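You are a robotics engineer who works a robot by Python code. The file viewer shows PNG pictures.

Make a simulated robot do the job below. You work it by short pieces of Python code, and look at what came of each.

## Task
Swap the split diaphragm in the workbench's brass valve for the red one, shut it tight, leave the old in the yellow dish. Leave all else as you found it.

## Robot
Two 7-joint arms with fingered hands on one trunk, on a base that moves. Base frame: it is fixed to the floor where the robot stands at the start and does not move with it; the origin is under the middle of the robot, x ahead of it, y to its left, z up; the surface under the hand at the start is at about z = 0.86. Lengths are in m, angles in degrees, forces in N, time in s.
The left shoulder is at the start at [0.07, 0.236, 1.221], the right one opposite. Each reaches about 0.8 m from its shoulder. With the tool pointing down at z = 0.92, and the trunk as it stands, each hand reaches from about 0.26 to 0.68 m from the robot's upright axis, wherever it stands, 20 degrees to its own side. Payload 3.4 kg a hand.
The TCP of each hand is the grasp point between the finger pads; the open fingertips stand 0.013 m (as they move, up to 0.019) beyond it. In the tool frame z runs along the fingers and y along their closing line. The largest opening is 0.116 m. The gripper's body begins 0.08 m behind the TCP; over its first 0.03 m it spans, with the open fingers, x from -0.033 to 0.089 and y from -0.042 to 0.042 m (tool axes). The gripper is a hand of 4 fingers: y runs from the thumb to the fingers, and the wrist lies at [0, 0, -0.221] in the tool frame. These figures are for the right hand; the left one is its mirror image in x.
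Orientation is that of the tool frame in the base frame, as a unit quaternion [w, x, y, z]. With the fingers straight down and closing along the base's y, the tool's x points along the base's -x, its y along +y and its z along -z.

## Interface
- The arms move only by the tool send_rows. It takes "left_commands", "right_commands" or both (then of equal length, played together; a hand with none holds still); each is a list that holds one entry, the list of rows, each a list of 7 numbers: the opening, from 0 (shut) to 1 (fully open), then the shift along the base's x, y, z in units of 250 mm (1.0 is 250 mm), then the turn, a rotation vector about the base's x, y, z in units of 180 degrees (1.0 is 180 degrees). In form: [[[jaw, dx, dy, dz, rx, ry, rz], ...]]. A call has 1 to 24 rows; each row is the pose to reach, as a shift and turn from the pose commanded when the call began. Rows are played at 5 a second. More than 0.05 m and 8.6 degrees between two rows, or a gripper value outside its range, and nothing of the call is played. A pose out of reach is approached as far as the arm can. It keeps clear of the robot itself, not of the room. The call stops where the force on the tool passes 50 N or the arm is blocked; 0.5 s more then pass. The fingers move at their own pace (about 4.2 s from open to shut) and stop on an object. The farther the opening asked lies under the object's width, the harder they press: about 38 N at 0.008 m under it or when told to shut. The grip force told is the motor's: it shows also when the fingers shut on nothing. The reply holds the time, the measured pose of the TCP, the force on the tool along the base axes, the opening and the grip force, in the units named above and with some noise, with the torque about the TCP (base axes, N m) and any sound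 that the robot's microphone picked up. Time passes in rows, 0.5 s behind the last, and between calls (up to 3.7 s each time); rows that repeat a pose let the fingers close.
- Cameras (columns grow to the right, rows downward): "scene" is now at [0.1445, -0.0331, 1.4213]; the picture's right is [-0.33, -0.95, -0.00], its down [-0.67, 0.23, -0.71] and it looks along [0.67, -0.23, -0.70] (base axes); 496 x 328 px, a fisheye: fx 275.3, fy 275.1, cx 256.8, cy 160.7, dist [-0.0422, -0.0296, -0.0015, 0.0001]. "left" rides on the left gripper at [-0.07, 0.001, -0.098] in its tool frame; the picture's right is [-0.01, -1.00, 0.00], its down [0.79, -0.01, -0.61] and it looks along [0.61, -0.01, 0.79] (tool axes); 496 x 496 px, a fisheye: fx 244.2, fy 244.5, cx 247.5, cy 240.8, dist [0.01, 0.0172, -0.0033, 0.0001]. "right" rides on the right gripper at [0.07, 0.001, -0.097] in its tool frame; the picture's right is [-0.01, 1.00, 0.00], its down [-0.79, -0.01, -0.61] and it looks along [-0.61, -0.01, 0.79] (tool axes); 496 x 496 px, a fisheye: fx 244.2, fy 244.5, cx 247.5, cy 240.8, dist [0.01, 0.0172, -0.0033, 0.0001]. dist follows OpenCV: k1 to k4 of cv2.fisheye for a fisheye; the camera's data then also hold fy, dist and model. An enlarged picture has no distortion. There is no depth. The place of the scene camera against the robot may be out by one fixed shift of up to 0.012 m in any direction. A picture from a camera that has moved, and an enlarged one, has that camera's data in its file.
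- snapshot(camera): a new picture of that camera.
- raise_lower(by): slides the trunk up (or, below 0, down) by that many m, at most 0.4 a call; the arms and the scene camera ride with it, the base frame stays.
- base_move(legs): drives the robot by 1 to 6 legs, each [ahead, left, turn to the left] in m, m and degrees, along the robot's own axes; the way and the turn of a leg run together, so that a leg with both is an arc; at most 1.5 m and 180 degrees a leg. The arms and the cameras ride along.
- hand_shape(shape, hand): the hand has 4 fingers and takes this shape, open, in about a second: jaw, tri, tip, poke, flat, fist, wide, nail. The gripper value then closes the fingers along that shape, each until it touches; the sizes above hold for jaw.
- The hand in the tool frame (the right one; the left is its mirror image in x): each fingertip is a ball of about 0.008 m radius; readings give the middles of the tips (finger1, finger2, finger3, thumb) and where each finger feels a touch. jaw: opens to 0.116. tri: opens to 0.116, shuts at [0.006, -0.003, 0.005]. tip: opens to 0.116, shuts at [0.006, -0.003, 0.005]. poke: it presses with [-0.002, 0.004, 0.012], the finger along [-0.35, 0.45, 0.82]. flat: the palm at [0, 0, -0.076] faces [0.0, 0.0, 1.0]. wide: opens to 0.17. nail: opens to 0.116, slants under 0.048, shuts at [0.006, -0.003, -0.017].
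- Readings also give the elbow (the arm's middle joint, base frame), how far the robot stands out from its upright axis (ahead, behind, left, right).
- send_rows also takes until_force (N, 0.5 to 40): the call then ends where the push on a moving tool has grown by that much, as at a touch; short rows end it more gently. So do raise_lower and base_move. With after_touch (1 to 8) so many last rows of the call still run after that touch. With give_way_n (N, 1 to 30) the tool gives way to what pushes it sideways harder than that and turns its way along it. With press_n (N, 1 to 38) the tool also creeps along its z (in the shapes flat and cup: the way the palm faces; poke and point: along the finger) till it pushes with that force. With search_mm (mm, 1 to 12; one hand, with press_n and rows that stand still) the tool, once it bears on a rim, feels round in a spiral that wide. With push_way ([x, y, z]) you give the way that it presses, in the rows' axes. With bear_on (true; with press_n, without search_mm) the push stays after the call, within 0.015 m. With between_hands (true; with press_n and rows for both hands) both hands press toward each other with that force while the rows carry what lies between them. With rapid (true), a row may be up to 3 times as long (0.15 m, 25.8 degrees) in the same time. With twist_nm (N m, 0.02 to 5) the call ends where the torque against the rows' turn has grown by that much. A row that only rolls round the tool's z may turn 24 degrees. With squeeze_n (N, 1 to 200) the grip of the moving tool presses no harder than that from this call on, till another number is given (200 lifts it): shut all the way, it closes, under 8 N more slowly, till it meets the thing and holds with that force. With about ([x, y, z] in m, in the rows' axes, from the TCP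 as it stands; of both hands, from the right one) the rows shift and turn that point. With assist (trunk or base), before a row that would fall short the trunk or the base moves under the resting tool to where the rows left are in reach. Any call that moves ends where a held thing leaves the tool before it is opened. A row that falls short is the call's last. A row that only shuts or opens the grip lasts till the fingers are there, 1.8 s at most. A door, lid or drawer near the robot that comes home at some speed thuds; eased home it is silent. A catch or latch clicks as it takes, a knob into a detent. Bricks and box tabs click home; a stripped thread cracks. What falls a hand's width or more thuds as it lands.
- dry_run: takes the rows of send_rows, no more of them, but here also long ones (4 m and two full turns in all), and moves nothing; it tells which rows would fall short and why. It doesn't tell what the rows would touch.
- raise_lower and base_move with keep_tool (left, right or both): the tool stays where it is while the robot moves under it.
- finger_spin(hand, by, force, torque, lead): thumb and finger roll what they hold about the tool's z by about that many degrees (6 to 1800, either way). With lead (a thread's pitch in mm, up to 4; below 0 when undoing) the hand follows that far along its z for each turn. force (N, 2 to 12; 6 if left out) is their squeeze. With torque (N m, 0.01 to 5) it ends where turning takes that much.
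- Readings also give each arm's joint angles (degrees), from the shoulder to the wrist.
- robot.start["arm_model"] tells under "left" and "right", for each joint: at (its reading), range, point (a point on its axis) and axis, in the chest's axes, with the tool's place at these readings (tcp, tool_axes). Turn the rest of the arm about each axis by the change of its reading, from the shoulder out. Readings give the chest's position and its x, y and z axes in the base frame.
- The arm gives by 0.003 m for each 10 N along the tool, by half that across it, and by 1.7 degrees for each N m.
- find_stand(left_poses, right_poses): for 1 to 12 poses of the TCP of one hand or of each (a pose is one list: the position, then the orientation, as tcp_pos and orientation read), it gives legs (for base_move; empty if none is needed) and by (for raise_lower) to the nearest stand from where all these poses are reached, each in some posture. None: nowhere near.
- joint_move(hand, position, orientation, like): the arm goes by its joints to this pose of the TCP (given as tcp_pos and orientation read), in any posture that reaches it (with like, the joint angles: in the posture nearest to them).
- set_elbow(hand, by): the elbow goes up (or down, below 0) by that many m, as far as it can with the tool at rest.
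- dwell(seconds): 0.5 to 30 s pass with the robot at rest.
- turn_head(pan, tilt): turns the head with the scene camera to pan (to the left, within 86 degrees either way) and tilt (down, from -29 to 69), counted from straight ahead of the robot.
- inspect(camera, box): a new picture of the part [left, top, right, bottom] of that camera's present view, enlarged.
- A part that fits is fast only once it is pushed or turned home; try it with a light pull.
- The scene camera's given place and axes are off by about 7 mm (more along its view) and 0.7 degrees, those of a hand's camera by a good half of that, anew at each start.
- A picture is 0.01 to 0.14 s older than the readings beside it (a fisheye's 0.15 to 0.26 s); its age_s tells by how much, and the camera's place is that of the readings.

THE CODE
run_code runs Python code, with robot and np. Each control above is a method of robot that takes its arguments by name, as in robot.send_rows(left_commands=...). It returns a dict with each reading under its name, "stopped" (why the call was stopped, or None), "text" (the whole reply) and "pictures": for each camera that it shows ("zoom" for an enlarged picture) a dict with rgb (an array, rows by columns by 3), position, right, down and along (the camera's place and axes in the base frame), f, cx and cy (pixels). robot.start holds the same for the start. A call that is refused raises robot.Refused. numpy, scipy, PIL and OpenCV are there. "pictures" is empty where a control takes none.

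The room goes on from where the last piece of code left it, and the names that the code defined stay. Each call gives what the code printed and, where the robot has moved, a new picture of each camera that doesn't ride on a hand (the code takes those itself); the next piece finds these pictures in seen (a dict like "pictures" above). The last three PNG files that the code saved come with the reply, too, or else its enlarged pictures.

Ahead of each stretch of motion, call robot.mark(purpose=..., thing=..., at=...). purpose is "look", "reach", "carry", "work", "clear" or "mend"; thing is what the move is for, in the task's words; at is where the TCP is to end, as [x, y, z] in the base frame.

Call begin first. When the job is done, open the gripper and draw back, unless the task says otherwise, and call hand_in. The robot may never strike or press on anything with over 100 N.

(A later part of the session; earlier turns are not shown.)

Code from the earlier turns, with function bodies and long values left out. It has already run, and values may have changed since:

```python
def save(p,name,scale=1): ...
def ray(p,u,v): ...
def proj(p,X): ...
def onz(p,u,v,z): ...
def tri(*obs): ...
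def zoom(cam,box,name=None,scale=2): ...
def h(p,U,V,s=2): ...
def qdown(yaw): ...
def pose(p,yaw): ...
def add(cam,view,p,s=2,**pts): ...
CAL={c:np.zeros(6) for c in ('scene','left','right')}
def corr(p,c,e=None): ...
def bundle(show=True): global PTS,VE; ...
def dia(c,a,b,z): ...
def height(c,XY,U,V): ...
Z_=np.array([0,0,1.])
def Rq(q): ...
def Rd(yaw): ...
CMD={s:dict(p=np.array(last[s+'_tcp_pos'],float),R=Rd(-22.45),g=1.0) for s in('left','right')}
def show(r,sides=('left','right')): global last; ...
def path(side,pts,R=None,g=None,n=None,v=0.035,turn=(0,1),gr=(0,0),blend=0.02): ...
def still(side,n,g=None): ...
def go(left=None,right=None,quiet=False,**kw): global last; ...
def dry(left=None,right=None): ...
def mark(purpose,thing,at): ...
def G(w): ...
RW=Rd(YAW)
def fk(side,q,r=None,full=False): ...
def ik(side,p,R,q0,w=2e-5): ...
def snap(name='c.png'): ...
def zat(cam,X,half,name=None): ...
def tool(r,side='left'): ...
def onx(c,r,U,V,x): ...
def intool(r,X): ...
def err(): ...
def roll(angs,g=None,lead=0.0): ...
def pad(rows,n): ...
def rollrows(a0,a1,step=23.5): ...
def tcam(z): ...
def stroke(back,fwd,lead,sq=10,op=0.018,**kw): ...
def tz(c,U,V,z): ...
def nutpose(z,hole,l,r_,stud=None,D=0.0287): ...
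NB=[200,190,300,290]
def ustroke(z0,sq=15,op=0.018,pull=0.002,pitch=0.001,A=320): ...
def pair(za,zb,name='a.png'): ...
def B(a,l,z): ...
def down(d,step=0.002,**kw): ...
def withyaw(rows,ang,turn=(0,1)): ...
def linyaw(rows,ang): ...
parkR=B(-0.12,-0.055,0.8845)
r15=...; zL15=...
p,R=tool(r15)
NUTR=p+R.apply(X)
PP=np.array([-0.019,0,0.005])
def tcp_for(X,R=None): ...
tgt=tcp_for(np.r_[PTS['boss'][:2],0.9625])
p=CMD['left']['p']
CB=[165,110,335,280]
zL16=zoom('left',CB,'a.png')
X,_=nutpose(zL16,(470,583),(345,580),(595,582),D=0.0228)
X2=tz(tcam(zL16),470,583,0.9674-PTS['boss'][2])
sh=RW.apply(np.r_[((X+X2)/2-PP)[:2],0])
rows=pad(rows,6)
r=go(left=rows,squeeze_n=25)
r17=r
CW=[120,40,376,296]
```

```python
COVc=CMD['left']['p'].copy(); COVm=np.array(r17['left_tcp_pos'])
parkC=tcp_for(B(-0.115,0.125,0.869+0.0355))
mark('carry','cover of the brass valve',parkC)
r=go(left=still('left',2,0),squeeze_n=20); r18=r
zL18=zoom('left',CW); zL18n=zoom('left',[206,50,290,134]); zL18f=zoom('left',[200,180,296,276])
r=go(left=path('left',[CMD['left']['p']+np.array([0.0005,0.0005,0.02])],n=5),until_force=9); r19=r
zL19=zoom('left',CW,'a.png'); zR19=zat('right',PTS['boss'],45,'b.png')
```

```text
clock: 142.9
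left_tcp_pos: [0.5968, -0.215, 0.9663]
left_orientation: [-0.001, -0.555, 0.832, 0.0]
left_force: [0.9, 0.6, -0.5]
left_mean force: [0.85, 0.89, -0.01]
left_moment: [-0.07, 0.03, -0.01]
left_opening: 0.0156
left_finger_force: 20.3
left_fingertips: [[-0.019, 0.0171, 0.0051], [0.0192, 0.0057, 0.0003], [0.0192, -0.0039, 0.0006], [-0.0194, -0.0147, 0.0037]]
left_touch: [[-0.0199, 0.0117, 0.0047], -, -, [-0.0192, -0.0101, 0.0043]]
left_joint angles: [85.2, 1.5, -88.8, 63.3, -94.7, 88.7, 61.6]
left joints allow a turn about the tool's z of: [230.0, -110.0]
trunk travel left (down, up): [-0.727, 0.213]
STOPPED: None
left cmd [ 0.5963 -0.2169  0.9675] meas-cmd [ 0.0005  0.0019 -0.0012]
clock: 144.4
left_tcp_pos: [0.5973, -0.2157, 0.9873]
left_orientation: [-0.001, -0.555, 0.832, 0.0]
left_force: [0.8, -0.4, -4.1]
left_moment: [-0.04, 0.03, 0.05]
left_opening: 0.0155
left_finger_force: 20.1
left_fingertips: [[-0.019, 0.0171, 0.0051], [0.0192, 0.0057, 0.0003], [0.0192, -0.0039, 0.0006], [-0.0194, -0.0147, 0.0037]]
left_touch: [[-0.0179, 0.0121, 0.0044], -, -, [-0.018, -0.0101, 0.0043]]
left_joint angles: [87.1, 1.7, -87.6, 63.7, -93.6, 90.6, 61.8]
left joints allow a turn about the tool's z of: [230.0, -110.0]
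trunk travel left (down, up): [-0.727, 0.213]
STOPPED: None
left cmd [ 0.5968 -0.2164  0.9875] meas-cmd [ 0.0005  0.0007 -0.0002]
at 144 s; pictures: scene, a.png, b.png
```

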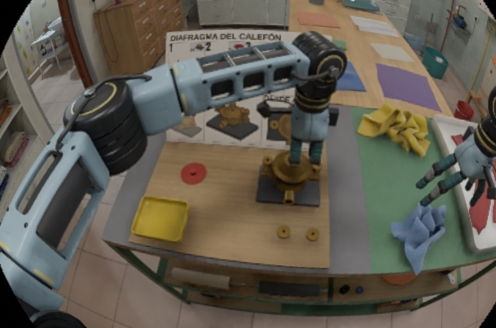

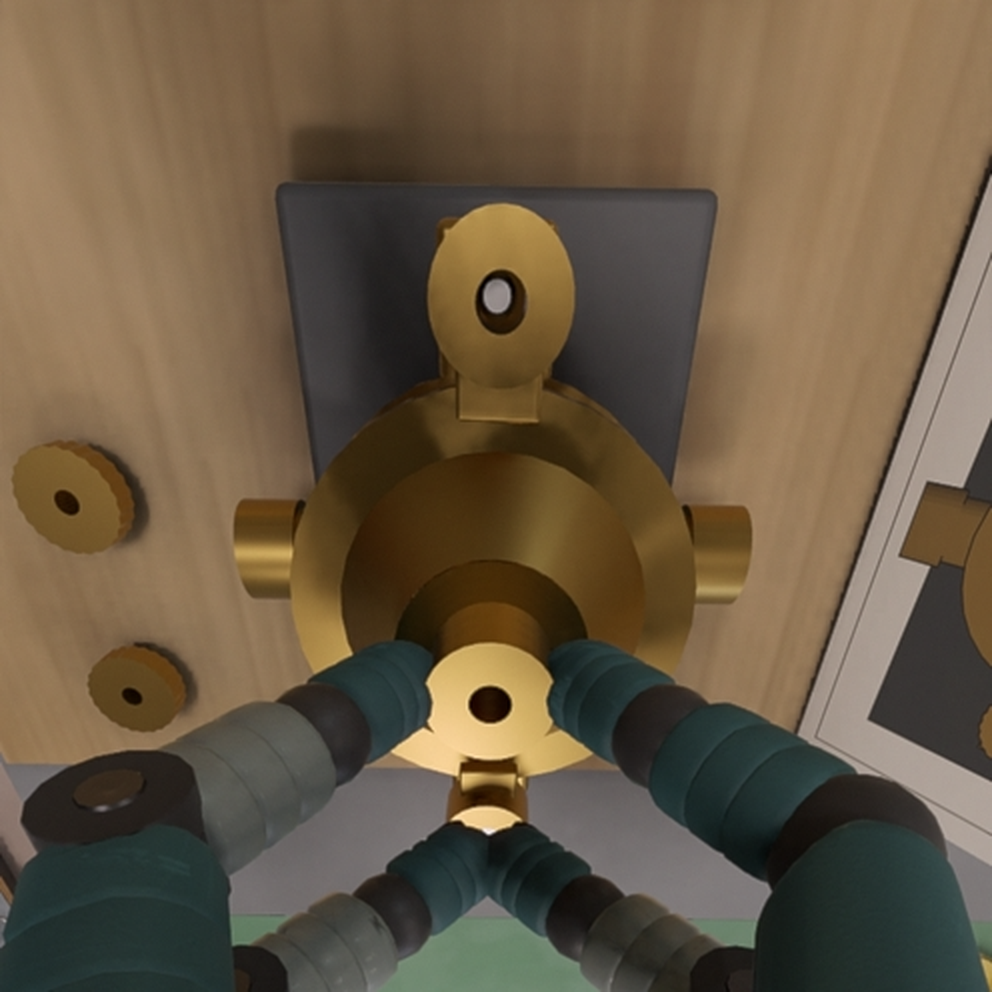

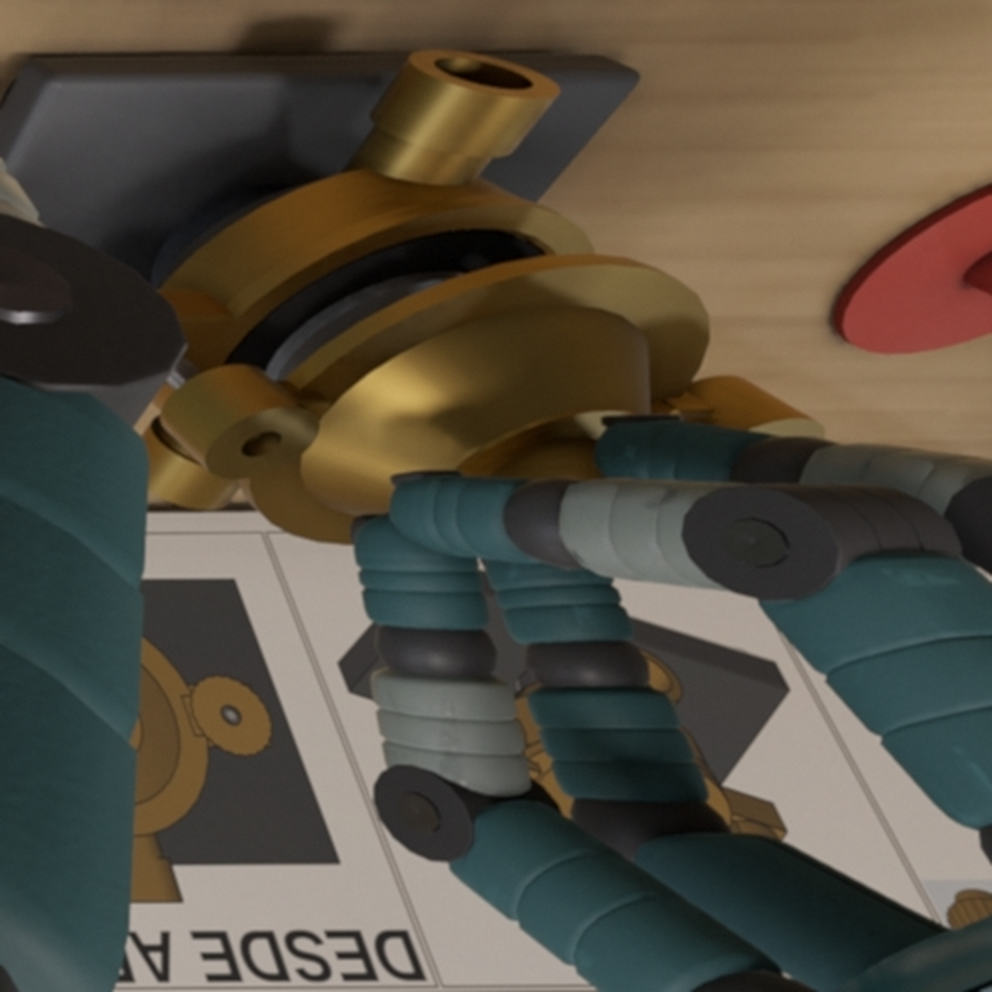

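```python
p=CMD['left']['p']
r=go(left=path('left',[p+Z_*0.038],n=5),until_force=6,quiet=True); r20=r; COVup=CMD['left']['p'].copy()
zL20=zoom('left',CW); zL20n=zoom('left',[206,50,290,134]); zR20=zat('right',PTS['boss'],45); zS20=zat('scene',PTS['boss'],38,'c.png')
if not r['stopped']:
    p=CMD['left']['p']
    r=go(left=path('left',[p+Z_*0.02,np.r_[parkC[:2],1.04],parkC+Z_*0.008],blend=0.05,n=15),quiet=True)
    r=down(0.016,until_force=4.5); r21=r
    zL21=zoom('left',CW,'a.png'); zR21=zat('right',parkC,40,'b.png')
```

```text
left cmd [ 0.5968 -0.2164  1.0255] meas-cmd [ 0.0009  0.0017 -0.0011]
left cmd [ 0.5388 -0.0561  0.9175] meas-cmd [ 0.0005  0.0015 -0.0013]
clock: 152.1
left_tcp_pos: [0.5393, -0.0563, 0.9063]
left_orientation: [0.0, -0.555, 0.832, 0.004]
left_force: [0.0, -0.3, -2.1]
left_moment: [-0.04, 0.0, 0.0]
left_opening: 0.0146
left_finger_force: 19.5
left_fingertips: [[-0.0191, 0.0163, 0.0037], [0.0192, 0.0057, 0.0003], [0.0192, -0.0039, 0.0006], [-0.019, -0.0145, 0.004]]
left_touch: [[-0.0197, 0.0102, 0.0048], -, -, [-0.0178, -0.0105, 0.0046]]
left_joint angles: [76.8, 35.7, -92.5, 111.7, -103.7, 84.8, 76.7]
left joints allow a turn about the tool's z of: [250.0, -100.0]
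trunk travel left (down, up): [-0.727, 0.213]
stopped in row 8 (left hand): the force on the tool changed by as much as was asked; the commanded pose now lies on the row's line, as far along as the tool got
STOPPED: stopped in row 8 (left hand): the force on the tool changed by as much as was asked; the commanded pose now lies on the row's line, as far along as the tool got
left cmd [ 0.5393 -0.0563  0.9063] meas-cmd [0. 0. 0.]
at 152 s; pictures: scene, c.png, a.png, b.png
```

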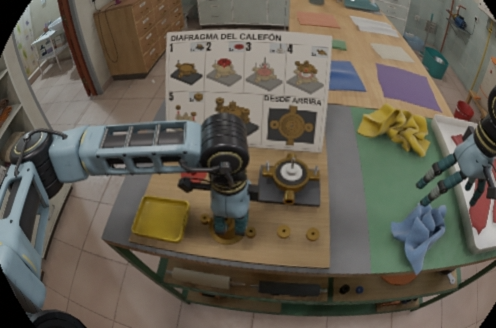

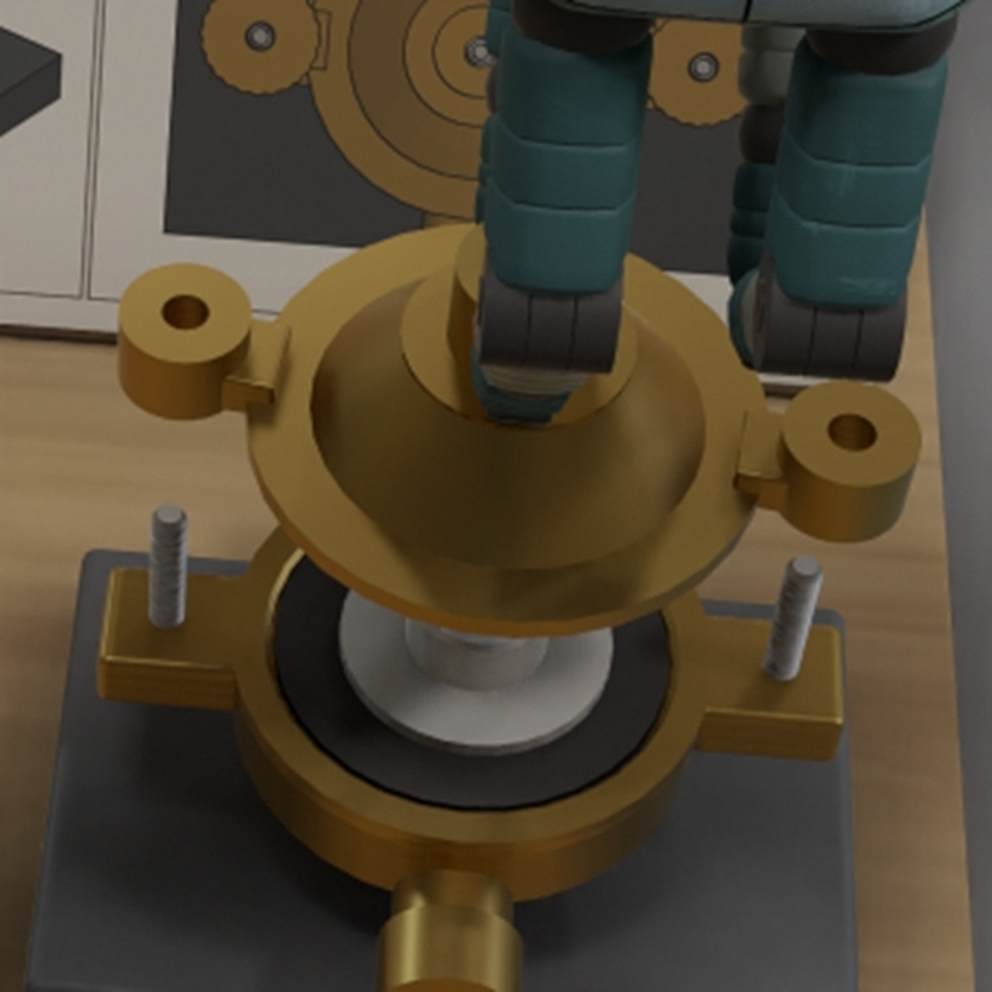

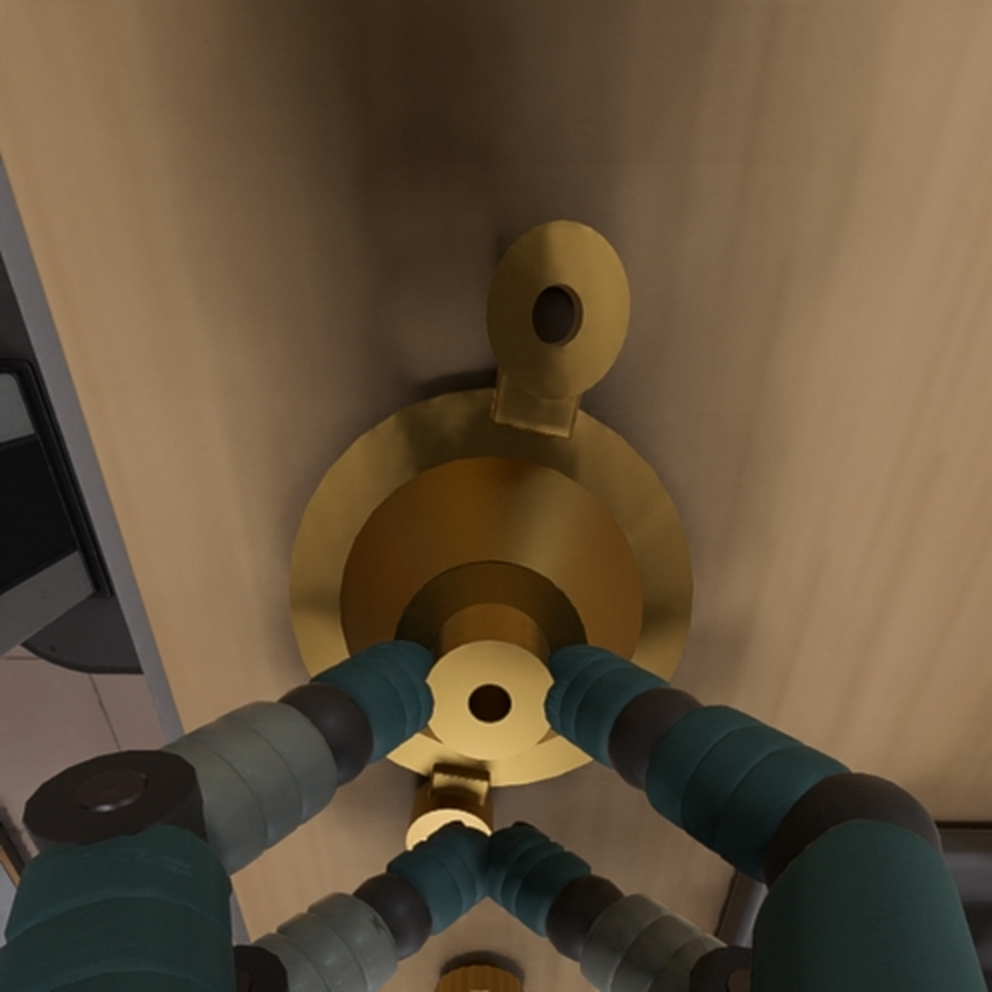

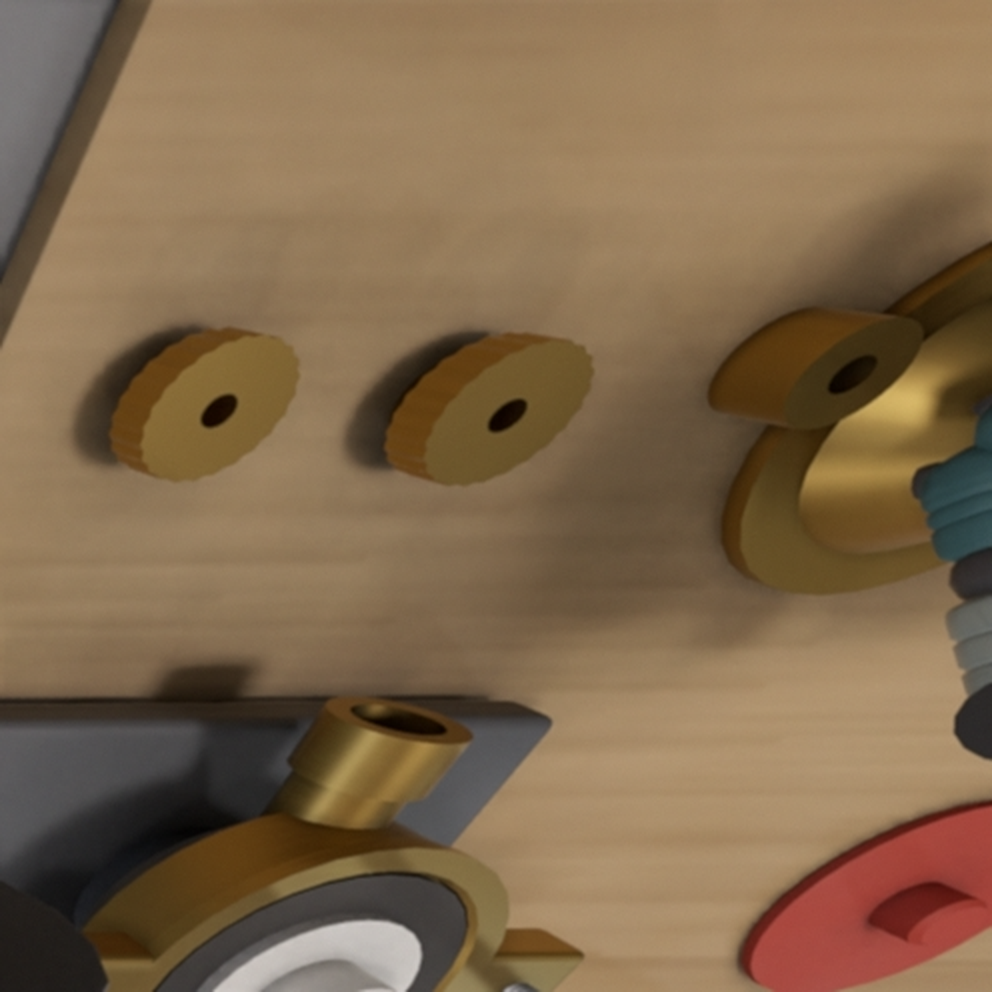

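```python
zS22=zat('scene',PTS['boss']-Z_*0.025,33,'a.png'); zR22=zat('right',PTS['boss']-Z_*0.03,36,'b.png')
```

```text
at 152 s; pictures: a.png, b.png
```

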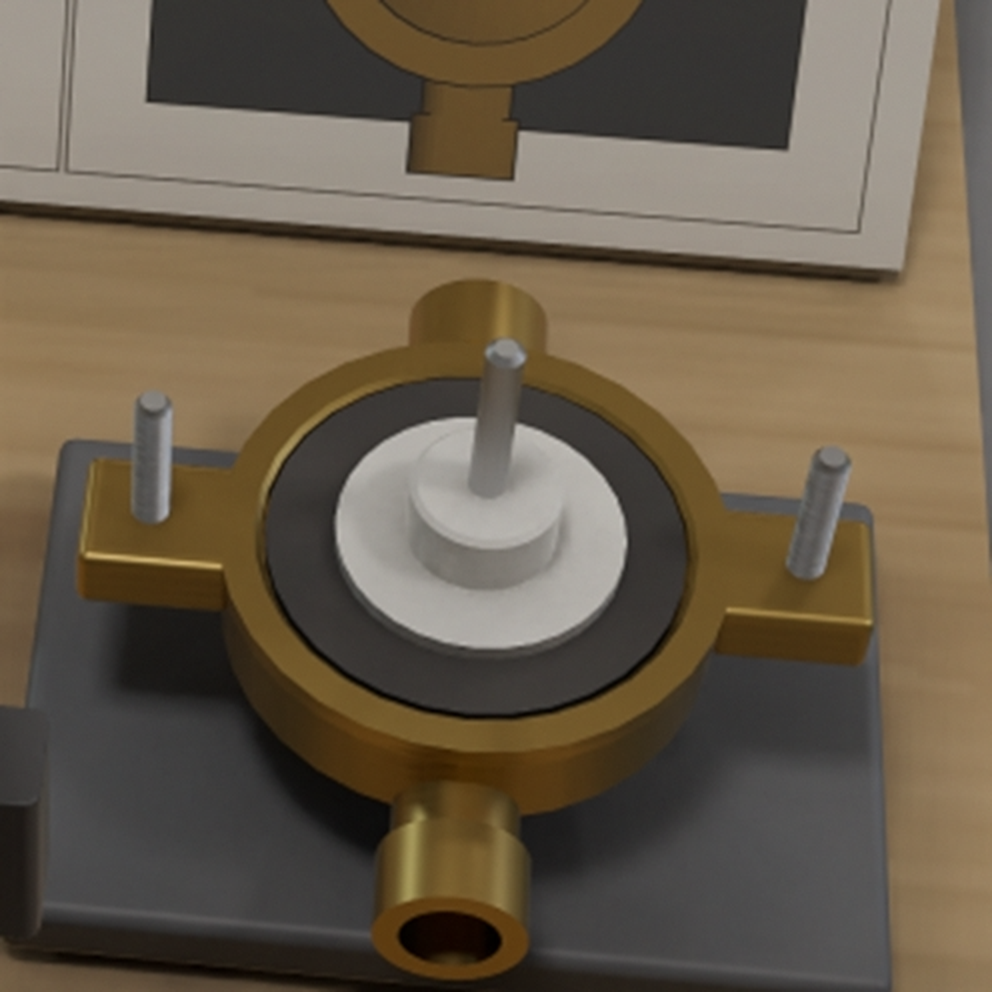

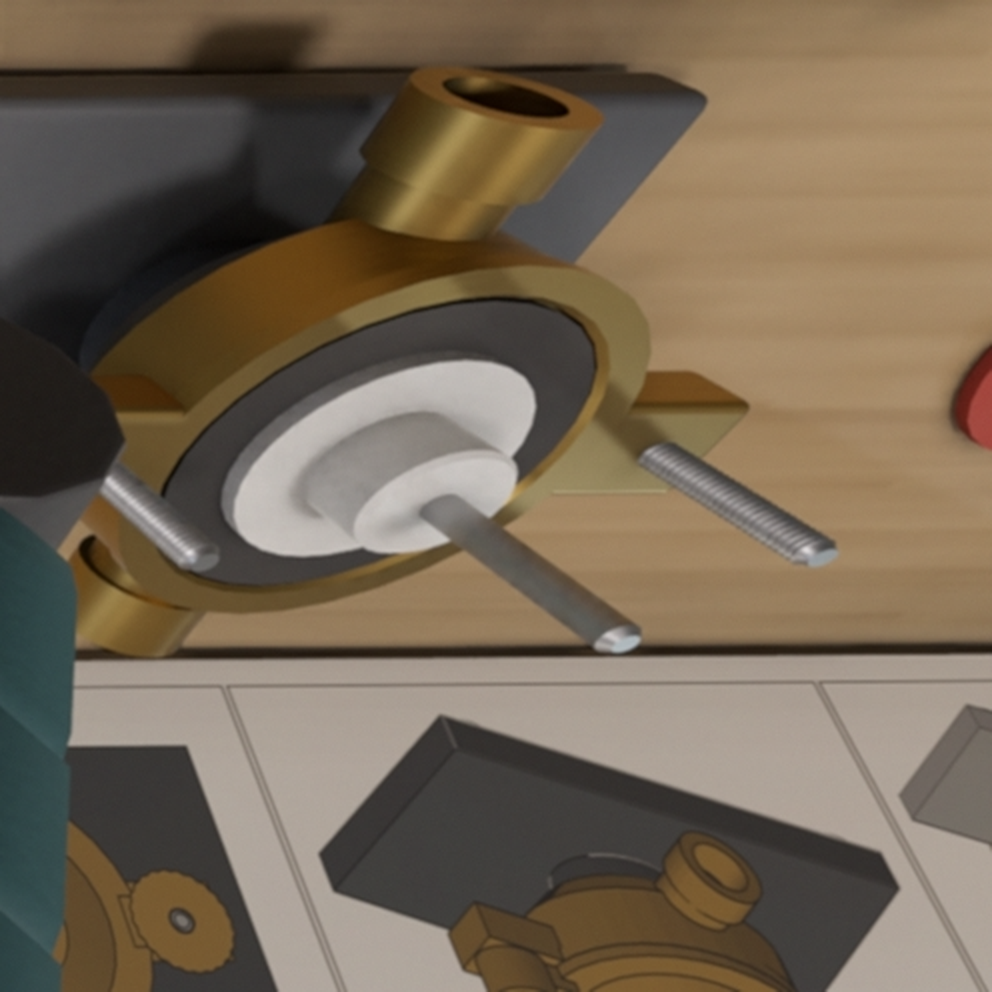

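```python
c=corr(zS22,CAL['scene']); 
o,d=ray(*h(c,507,349)); t=(PTS['pin']-o)@d; c['position']=c['position']+(PTS['pin']-(o+t*d)); print('adj',PTS['pin']-(o+t*d))
C0=PTS['pin']
for n,uv in dict(hubtop=(488,484),disc=(482,529),dia=(478,543),rim=(478,538)).items(): print(n,height(c,C0,*uv))
print('hub',dia(c,(411,484),(565,490),0.941),'disc',dia(c,(336,530),(627,538),0.928),'dia',dia(c,(266,540),(690,553),0.925),'seat',dia(c,(259,538),(698,552),0.927),'pin',dia(c,(483,370),(524,372),0.97))
print('studL top/base',height(c,PTS['nL'],153,402),height(c,PTS['nL'],150,510),'studR',height(c,PTS['nR'],832,456),height(c,PTS['nR'],806,566))
print(onz(*h(c,153,402),0.958),onz(*h(c,832,456),0.958))
```

```text
adj [0.0006 0.0011 0.    ]
hubtop 0.9445341435497265
disc 0.9327855688868929
dia 0.9289739557504797
rim 0.9302852045685486
hub 0.02440510297107511 disc 0.046949403988463326 dia 0.06864566940270932 seat 0.07079821218538081 pin 0.006247428968877101
studL top/base 0.9586052757669143 0.9308729971235251 studR 0.9584851084025683 0.9302494886384818
[ 0.6259 -0.1488  0.958 ] [ 0.5857 -0.2458  0.958 ]
at 152 s; pictures: none, as the robot has not moved
```

```python
p=CMD['left']['p']; COVpark=p.copy()
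mark('clear','cover of the brass valve',p+Z_*0.03)
rows=[[G(0.038),0,0,-0.0008/0.25,0,0,0]]*5+[[G(0.038),0,0,d/0.25,0,0,0] for d in (0.005,0.016,0.03)]
r=go(left=rows,quiet=True); r23=r; zL23=zoom('left',CW,'a.png')
tgt=tcp_for(np.r_[PTS['pin'][:2],0.9425])-np.array([0.0005,0.0005,0])
mark('reach','pin plate of the brass valve',tgt)
p=CMD['left']['p']
r=go(left=path('left',[np.r_[p[:2],1.015],np.r_[tgt[:2],1.015],tgt+Z_*0.03],blend=0.04,n=11),quiet=True); r24=r
zL24=zoom('left',[165,60,335,260],'b.png')
```

```text
left cmd [ 0.5393 -0.0563  0.9363] meas-cmd [0.0014 0.0012 0.0004]
left cmd [ 0.5974 -0.2159  0.9775] meas-cmd [-0.0008  0.0008  0.0001]
at 158 s; pictures: scene, a.png, b.png
```

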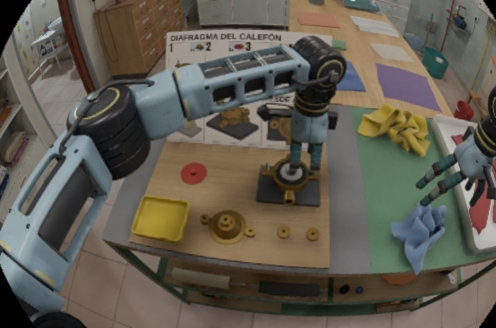

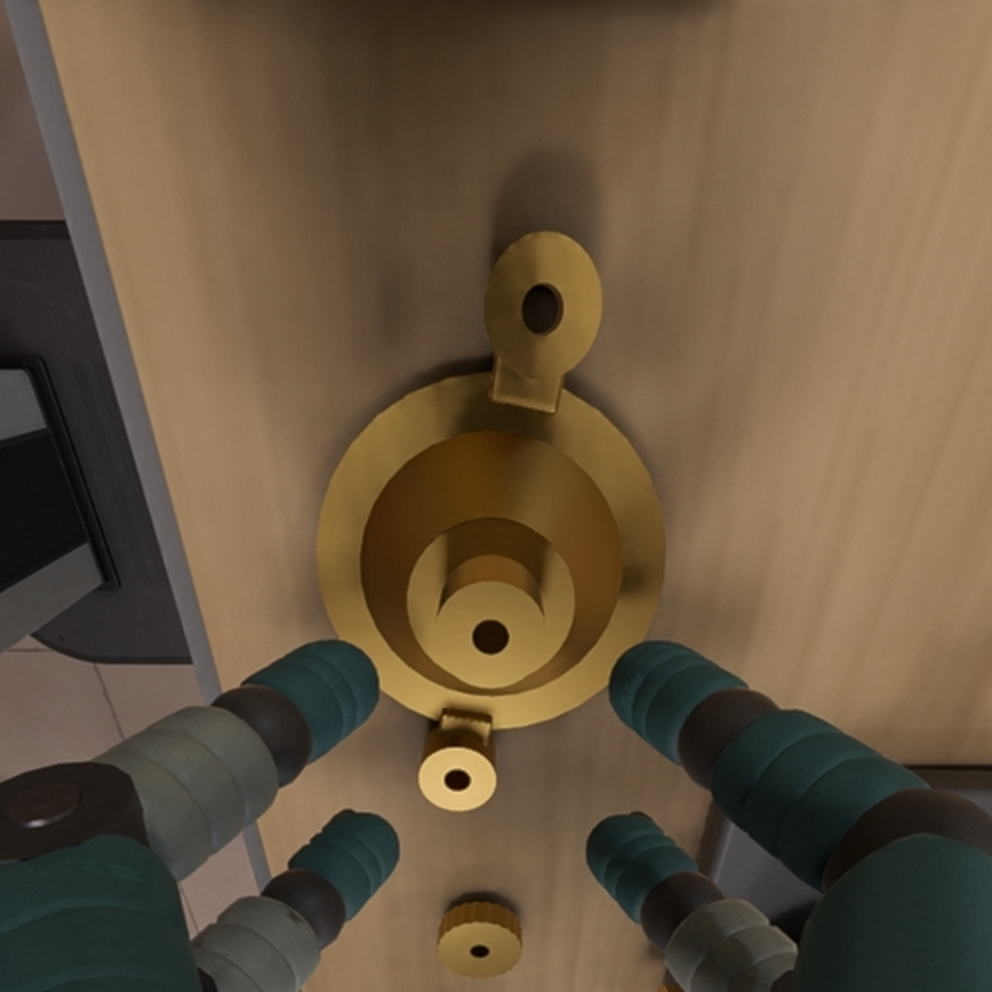

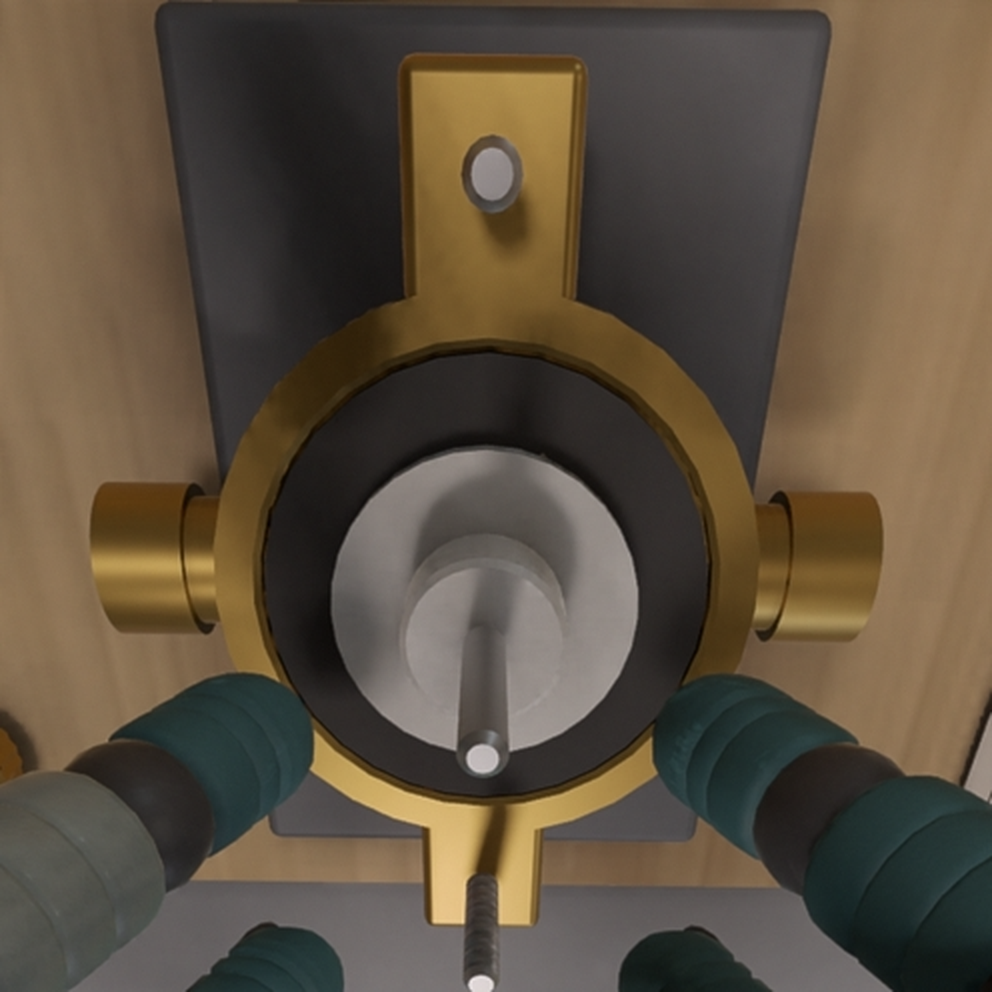

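```python
SP=np.linalg.norm(PTS['nL']-PTS['nR']); print(SP)
def two(z,a,b,D=None):
    D=D or SP; c=tcam(z); d0=np.linalg.norm(tz(c,*a,0)-tz(c,*b,0)); zz=c['position'][2]+(0-c['position'][2])*D/d0
    Pa,Pb=tz(c,*a,zz),tz(c,*b,zz); d=Pb-Pa; return (Pa+Pb)/2,np.degrees(np.arctan2(d[1],d[0]))
Cv,an=two(zL24,(492,174),(481,984)); print('valve in tool',Cv,an,'pin',tz(tcam(zL24),483,758,Cv[2]-0.0193))
Cc,ac=two(zL23,(542.5,308.5),(457,779.5)); print('cover in tool',Cc,ac,tool(r23)[0]+tool(r23)[1].apply(Cc))
sh=RW.apply(np.r_[(Cv-PP)[:2],0]); print(sh)
# stud top is 0.014 over the hub top; tip centres 0.0025 under the hub top
dz=-(Cv[2]+0.014+0.0022-0.005); print('dz',dz)
if np.linalg.norm(sh)<0.004 and abs(dz+0.03)<0.003:
    t=CMD['left']['p']+sh+Z_*dz
    r=go(left=path('left',[t+Z_*0.015,t],n=6,g=G(0.034)),until_force=3); r25=r
    zL25=zoom('left',CW,'a.png')
```

```text
0.10499727862186027
valve in tool [-0.0188 -0.0005  0.0193] -0.1517920047012153 pin [-0.0181 -0.0002  0.    ]
cover in tool [-0.0186  0.0004  0.0479] 9.533677189997572 [ 0.5475 -0.0375  0.8888]
[ 0.0004 -0.0004  0.    ]
dz -0.030514418587122564
clock: 159.6
left_tcp_pos: [0.5979, -0.2158, 0.9476]
left_orientation: [-0.001, -0.554, 0.833, 0.003]
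left_force: [-0.6, -0.9, 0.7]
left_moment: [-0.01, 0.03, 0.01]
left_opening: 0.0327
left_finger_force: 0.0
left_fingertips: [[-0.0186, 0.0253, 0.0038], [0.0193, 0.025, 0.0056], [0.0194, -0.0257, 0.0052], [-0.0191, -0.0253, 0.0051]]
left_joint angles: [82.6, 1.1, -88.7, 62.1, -97.1, 87.8, 60.8]
left joints allow a turn about the tool's z of: [230.0, -110.0]
trunk travel left (down, up): [-0.727, 0.213]
STOPPED: None
left cmd [ 0.5978 -0.2163  0.947 ] meas-cmd [0.0001 0.0005 0.0006]
at 160 s; pictures: scene, a.png
```

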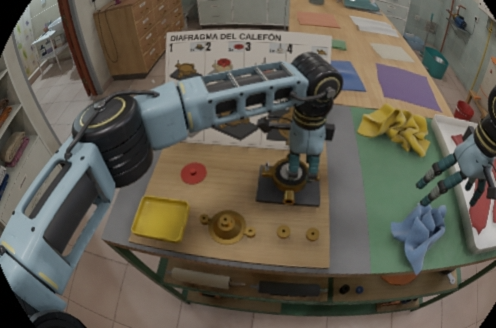

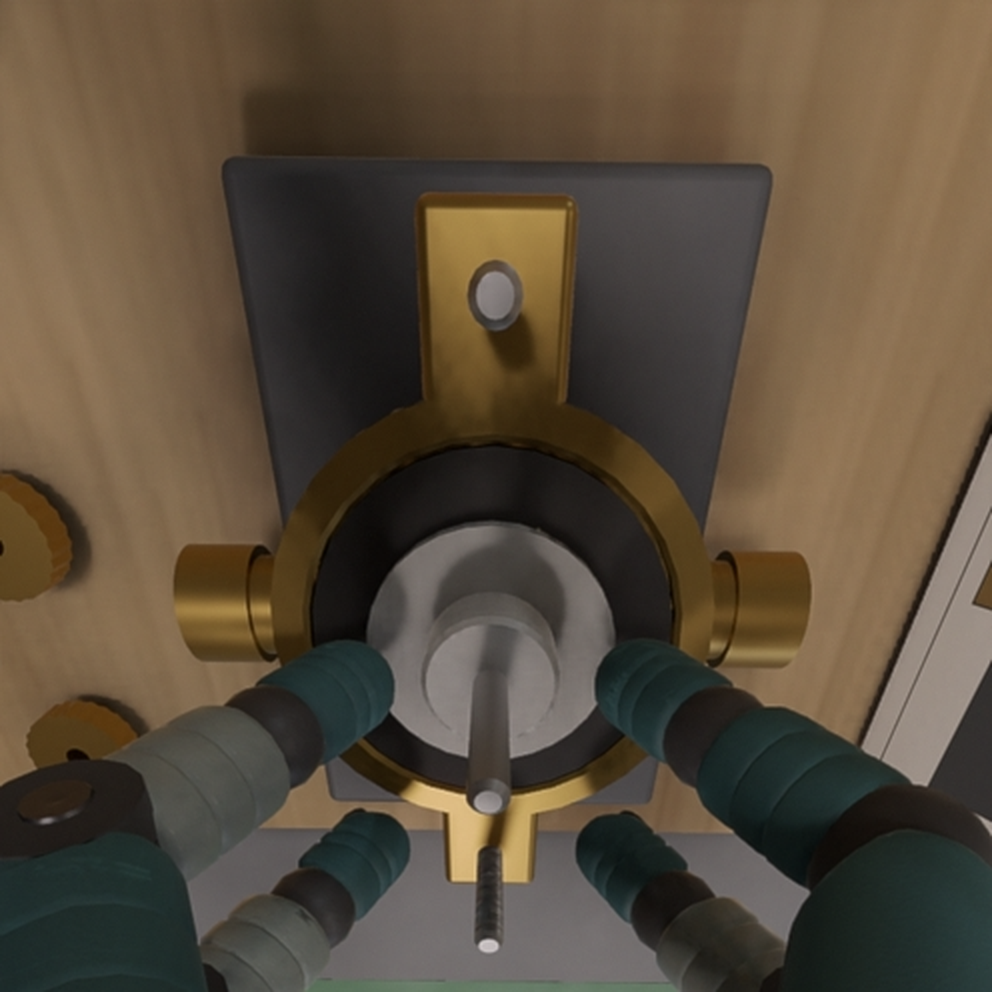

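```python
Cv,an=two(zL25,(495,294),(489,945)); print(Cv,an)
c=tcam(zL25)
def circ(c,pts,z):
    P=np.array([tz(c,*p,z)[:2] for p in pts]); A=np.c_[2*P,np.ones(len(P))]; s=np.linalg.lstsq(A,(P**2).sum(1),rcond=None)[0]; return s[:2],2*np.sqrt(s[2]+s[:2]@s[:2])
for z in (0.002,0.004,0.006): print('hub',z,circ(c,[(490,623),(427,683),(555,683),(490,741)],z))
for z in (0.014,0.016,0.018): print('disc',z,circ(c,[(492,521),(367,638),(614,640),(440,747),(540,749)],z))
for z in (0.016,0.018,0.020): print('rim',z,circ(c,[(271,600),(714,600),(392,413),(600,417),(400,795),(580,797)],z))
print('pin top',height(c,Cv,488,801))
```

```text
[-0.0194  0.0003 -0.0103] -0.19253279891971586
hub 0.002 (array([-0.0193,  0.0003]), np.float64(0.021999130975655926))
hub 0.004 (array([-0.0182,  0.0003]), np.float64(0.022436577978125444))
hub 0.006 (array([-0.0172,  0.0003]), np.float64(0.02287402498059499))
disc 0.014 (array([-0.0196,  0.0003]), np.float64(0.04584723862537144))
disc 0.016 (array([-0.0187,  0.0003]), np.float64(0.046661724063347045))
disc 0.018 (array([-0.0178,  0.0003]), np.float64(0.04747620950132261))
rim 0.016 (array([-0.0205,  0.    ]), np.float64(0.08077176178952397))
rim 0.018 (array([-0.0196,  0.    ]), np.float64(0.08218164162353714))
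rim 0.02 (array([-0.0187, -0.    ]), np.float64(0.08359152145755026))
pin top -0.03060650224338661
at 160 s; pictures: none, as the robot has not moved
```

```python
rows=pad(path('left',[CMD['left']['p']-Z_*0.0016],g=0,n=2),4)
r=go(left=rows,squeeze_n=9); r26=r; PLc=CMD['left']['p'].copy(); zL26=zoom('left',CW,'a.png')
parkP=tcp_for(B(0.01,0.135,0.869+0.0125))
mark('carry','pin plate of the brass valve',parkP)
r=go(left=path('left',[CMD['left']['p']+Z_*0.02],n=4),until_force=5); r27=r
zL27=zoom('left',CW,'b.png'); zR27=zat('right',PTS['boss']-Z_*0.03,36,'c.png')
```

```text
clock: 162.4
left_tcp_pos: [0.5987, -0.2158, 0.9447]
left_orientation: [-0.001, -0.554, 0.833, 0.003]
left_force: [-0.5, 0.7, 1.6]
left_mean force: [0.92, 0.09, 1.14]
left_moment: [0.04, -0.02, -0.03]
left_opening: 0.011
left_finger_force: 6.4
left_fingertips: [[-0.0187, 0.0191, 0.0051], [0.019, 0.0061, 0.0042], [0.0191, -0.0062, 0.0039], [-0.019, -0.0161, 0.0043]]
left_touch: [[-0.0178, 0.0137, 0.0046], -, -, [-0.0173, -0.0114, 0.0059]]
left_joint angles: [82.5, 0.9, -88.7, 61.8, -97.1, 87.6, 60.7]
left joints allow a turn about the tool's z of: [230.0, -110.0]
trunk travel left (down, up): [-0.727, 0.213]
STOPPED: None
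left cmd [ 0.5978 -0.2163  0.9454] meas-cmd [ 0.0009  0.0005 -0.0007]
clock: 163.8
left_tcp_pos: [0.5964, -0.2154, 0.9654]
left_orientation: [-0.001, -0.554, 0.833, 0.003]
left_force: [-0.2, -0.6, 0.3]
left_moment: [0.01, -0.01, 0.0]
left_opening: 0.0119
left_finger_force: 4.3
left_fingertips: [[-0.0191, 0.019, 0.0055], [0.019, 0.0061, 0.0042], [0.0186, -0.0071, 0.0044], [-0.0187, -0.0156, 0.0048]]
left_touch: [[-0.0169, 0.0137, 0.0043], -, -, [-0.0166, -0.0101, 0.0044]]
left_joint angles: [84.3, 1.3, -87.6, 62.9, -96.1, 89.5, 61.2]
left joints allow a turn about the tool's z of: [230.0, -110.0]
trunk travel left (down, up): [-0.727, 0.213]
STOPPED: None
left cmd [ 0.5978 -0.2163  0.9654] meas-cmd [-0.0014  0.0009  0.    ]
at 164 s; pictures: scene, a.png, b.png, c.png
```

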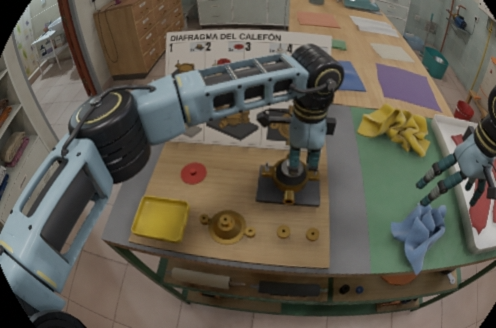

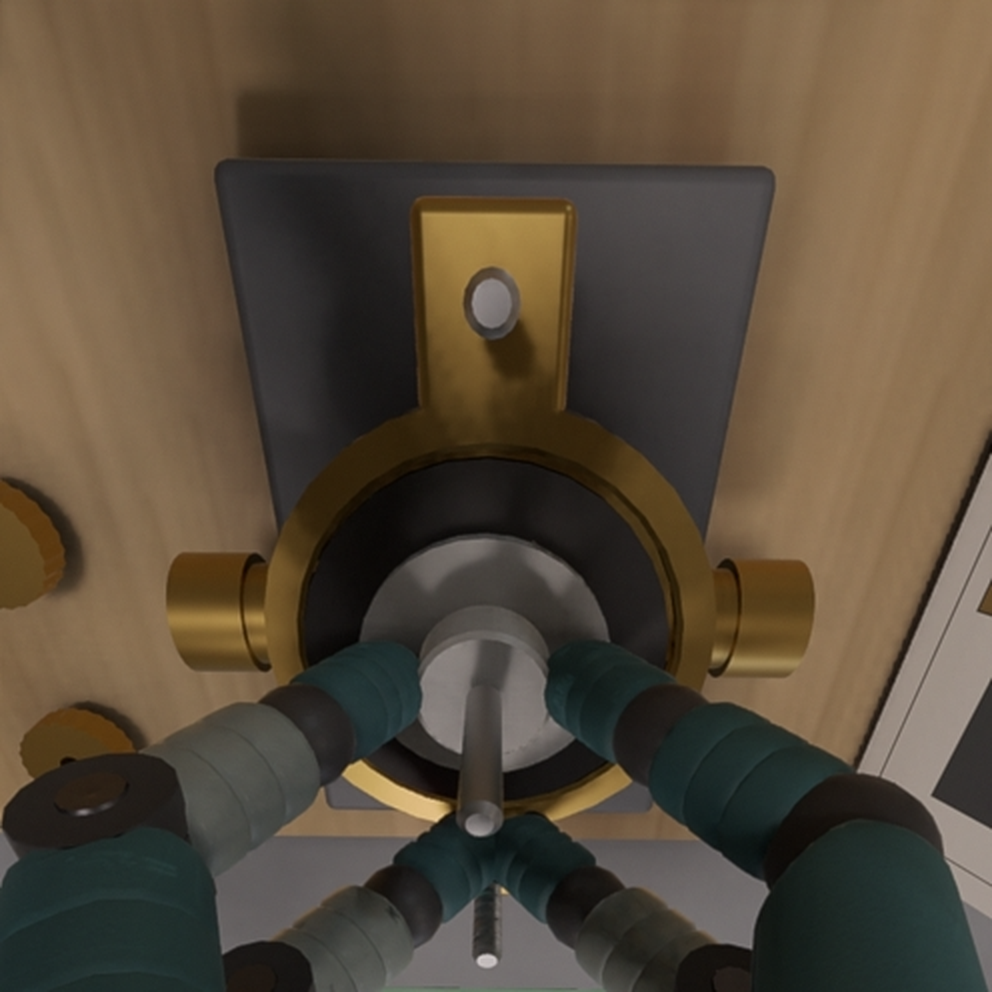

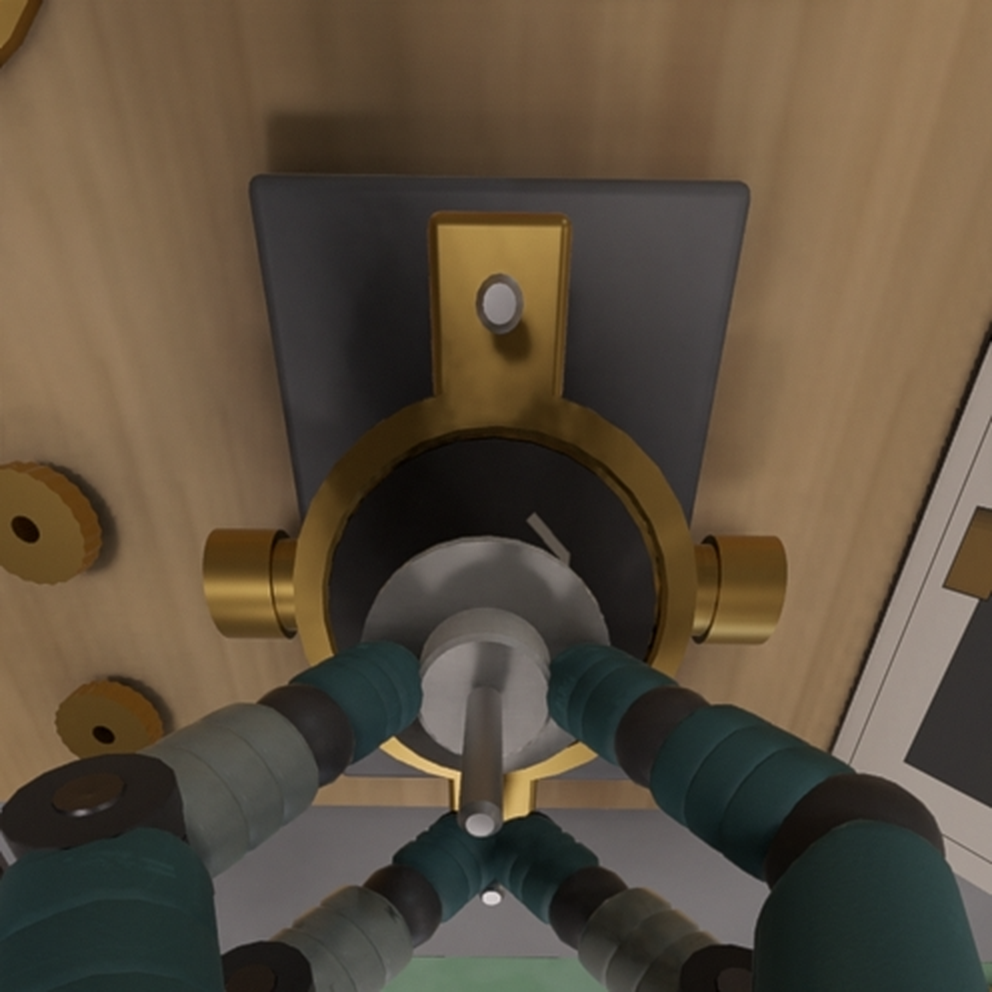

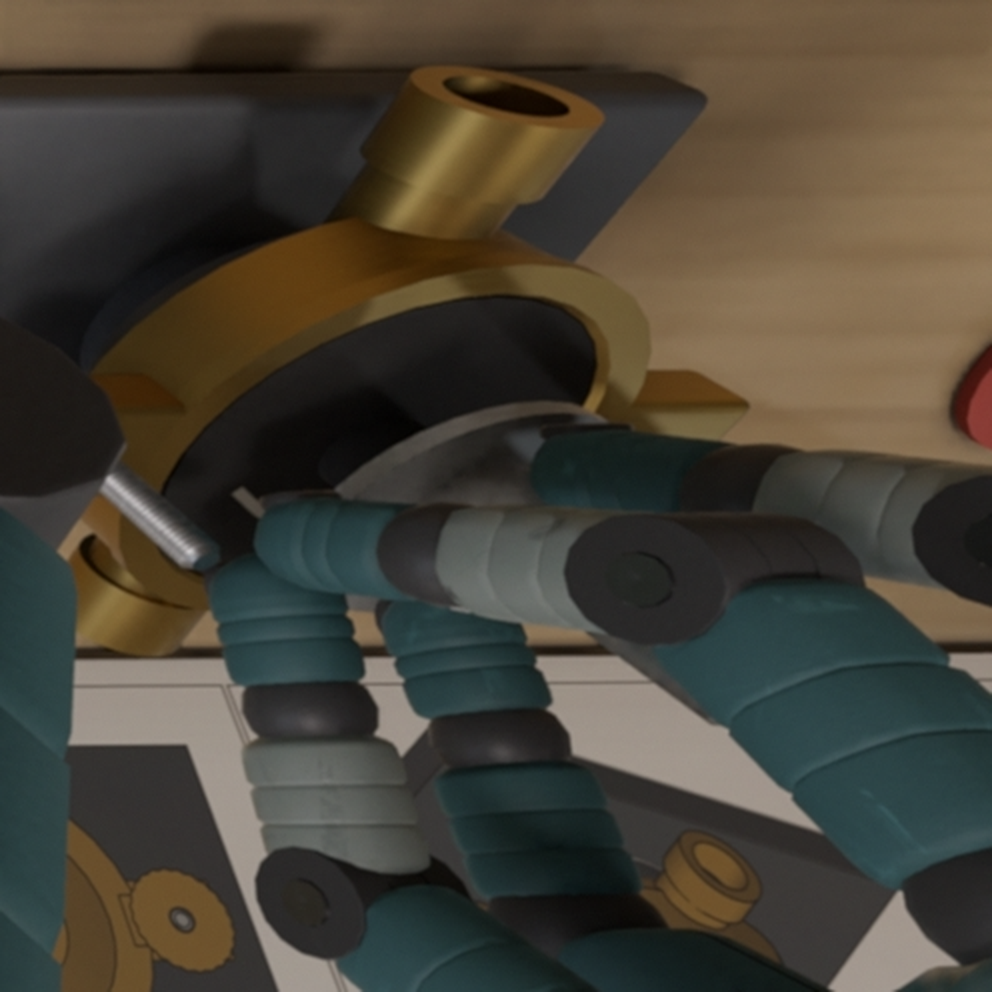

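```python
parkP=tcp_for(B(0.01,0.142,0.880))
p=CMD['left']['p']
r=go(left=path('left',[np.r_[p[:2],1.0],np.r_[parkP[:2],1.0],parkP+Z_*0.007],blend=0.03,n=13),quiet=True)
r=down(0.014,until_force=2.2); r28=r
zL28=zoom('left',CW,'a.png',1); zS28=zat('scene',PTS['boss']-Z_*0.03,28,'b.png'); zR28=zat('right',PTS['boss']-Z_*0.03,36,'c.png')
```

```text
left cmd [ 0.6606 -0.0887  0.892 ] meas-cmd [ 0.0012  0.0011 -0.0011]
clock: 168.6
left_tcp_pos: [0.6611, -0.088, 0.8862]
left_orientation: [-0.001, -0.554, 0.833, 0.003]
left_force: [0.4, -0.5, -0.8]
left_moment: [-0.03, 0.05, 0.01]
left_opening: 0.0122
left_finger_force: 5.0
left_fingertips: [[-0.0188, 0.0193, 0.0043], [0.019, 0.0061, 0.0042], [0.0188, -0.0056, 0.0026], [-0.0191, -0.0158, 0.0047]]
left_touch: [[-0.0175, 0.0143, 0.004], -, -, [-0.0175, -0.0099, 0.0053]]
left_joint angles: [76.4, 25.2, -90.3, 78.0, -100.9, 81.7, 53.4]
left joints allow a turn about the tool's z of: [220.0, -120.0]
trunk travel left (down, up): [-0.727, 0.213]
stopped in row 5 (left hand): the force on the tool changed by as much as was asked; the commanded pose now lies on the row's line, as far along as the tool got
STOPPED: stopped in row 5 (left hand): the force on the tool changed by as much as was asked; the commanded pose now lies on the row's line, as far along as the tool got
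left cmd [ 0.6611 -0.088   0.8862] meas-cmd [0. 0. 0.]
at 169 s; pictures: scene, a.png, b.png, c.png
```

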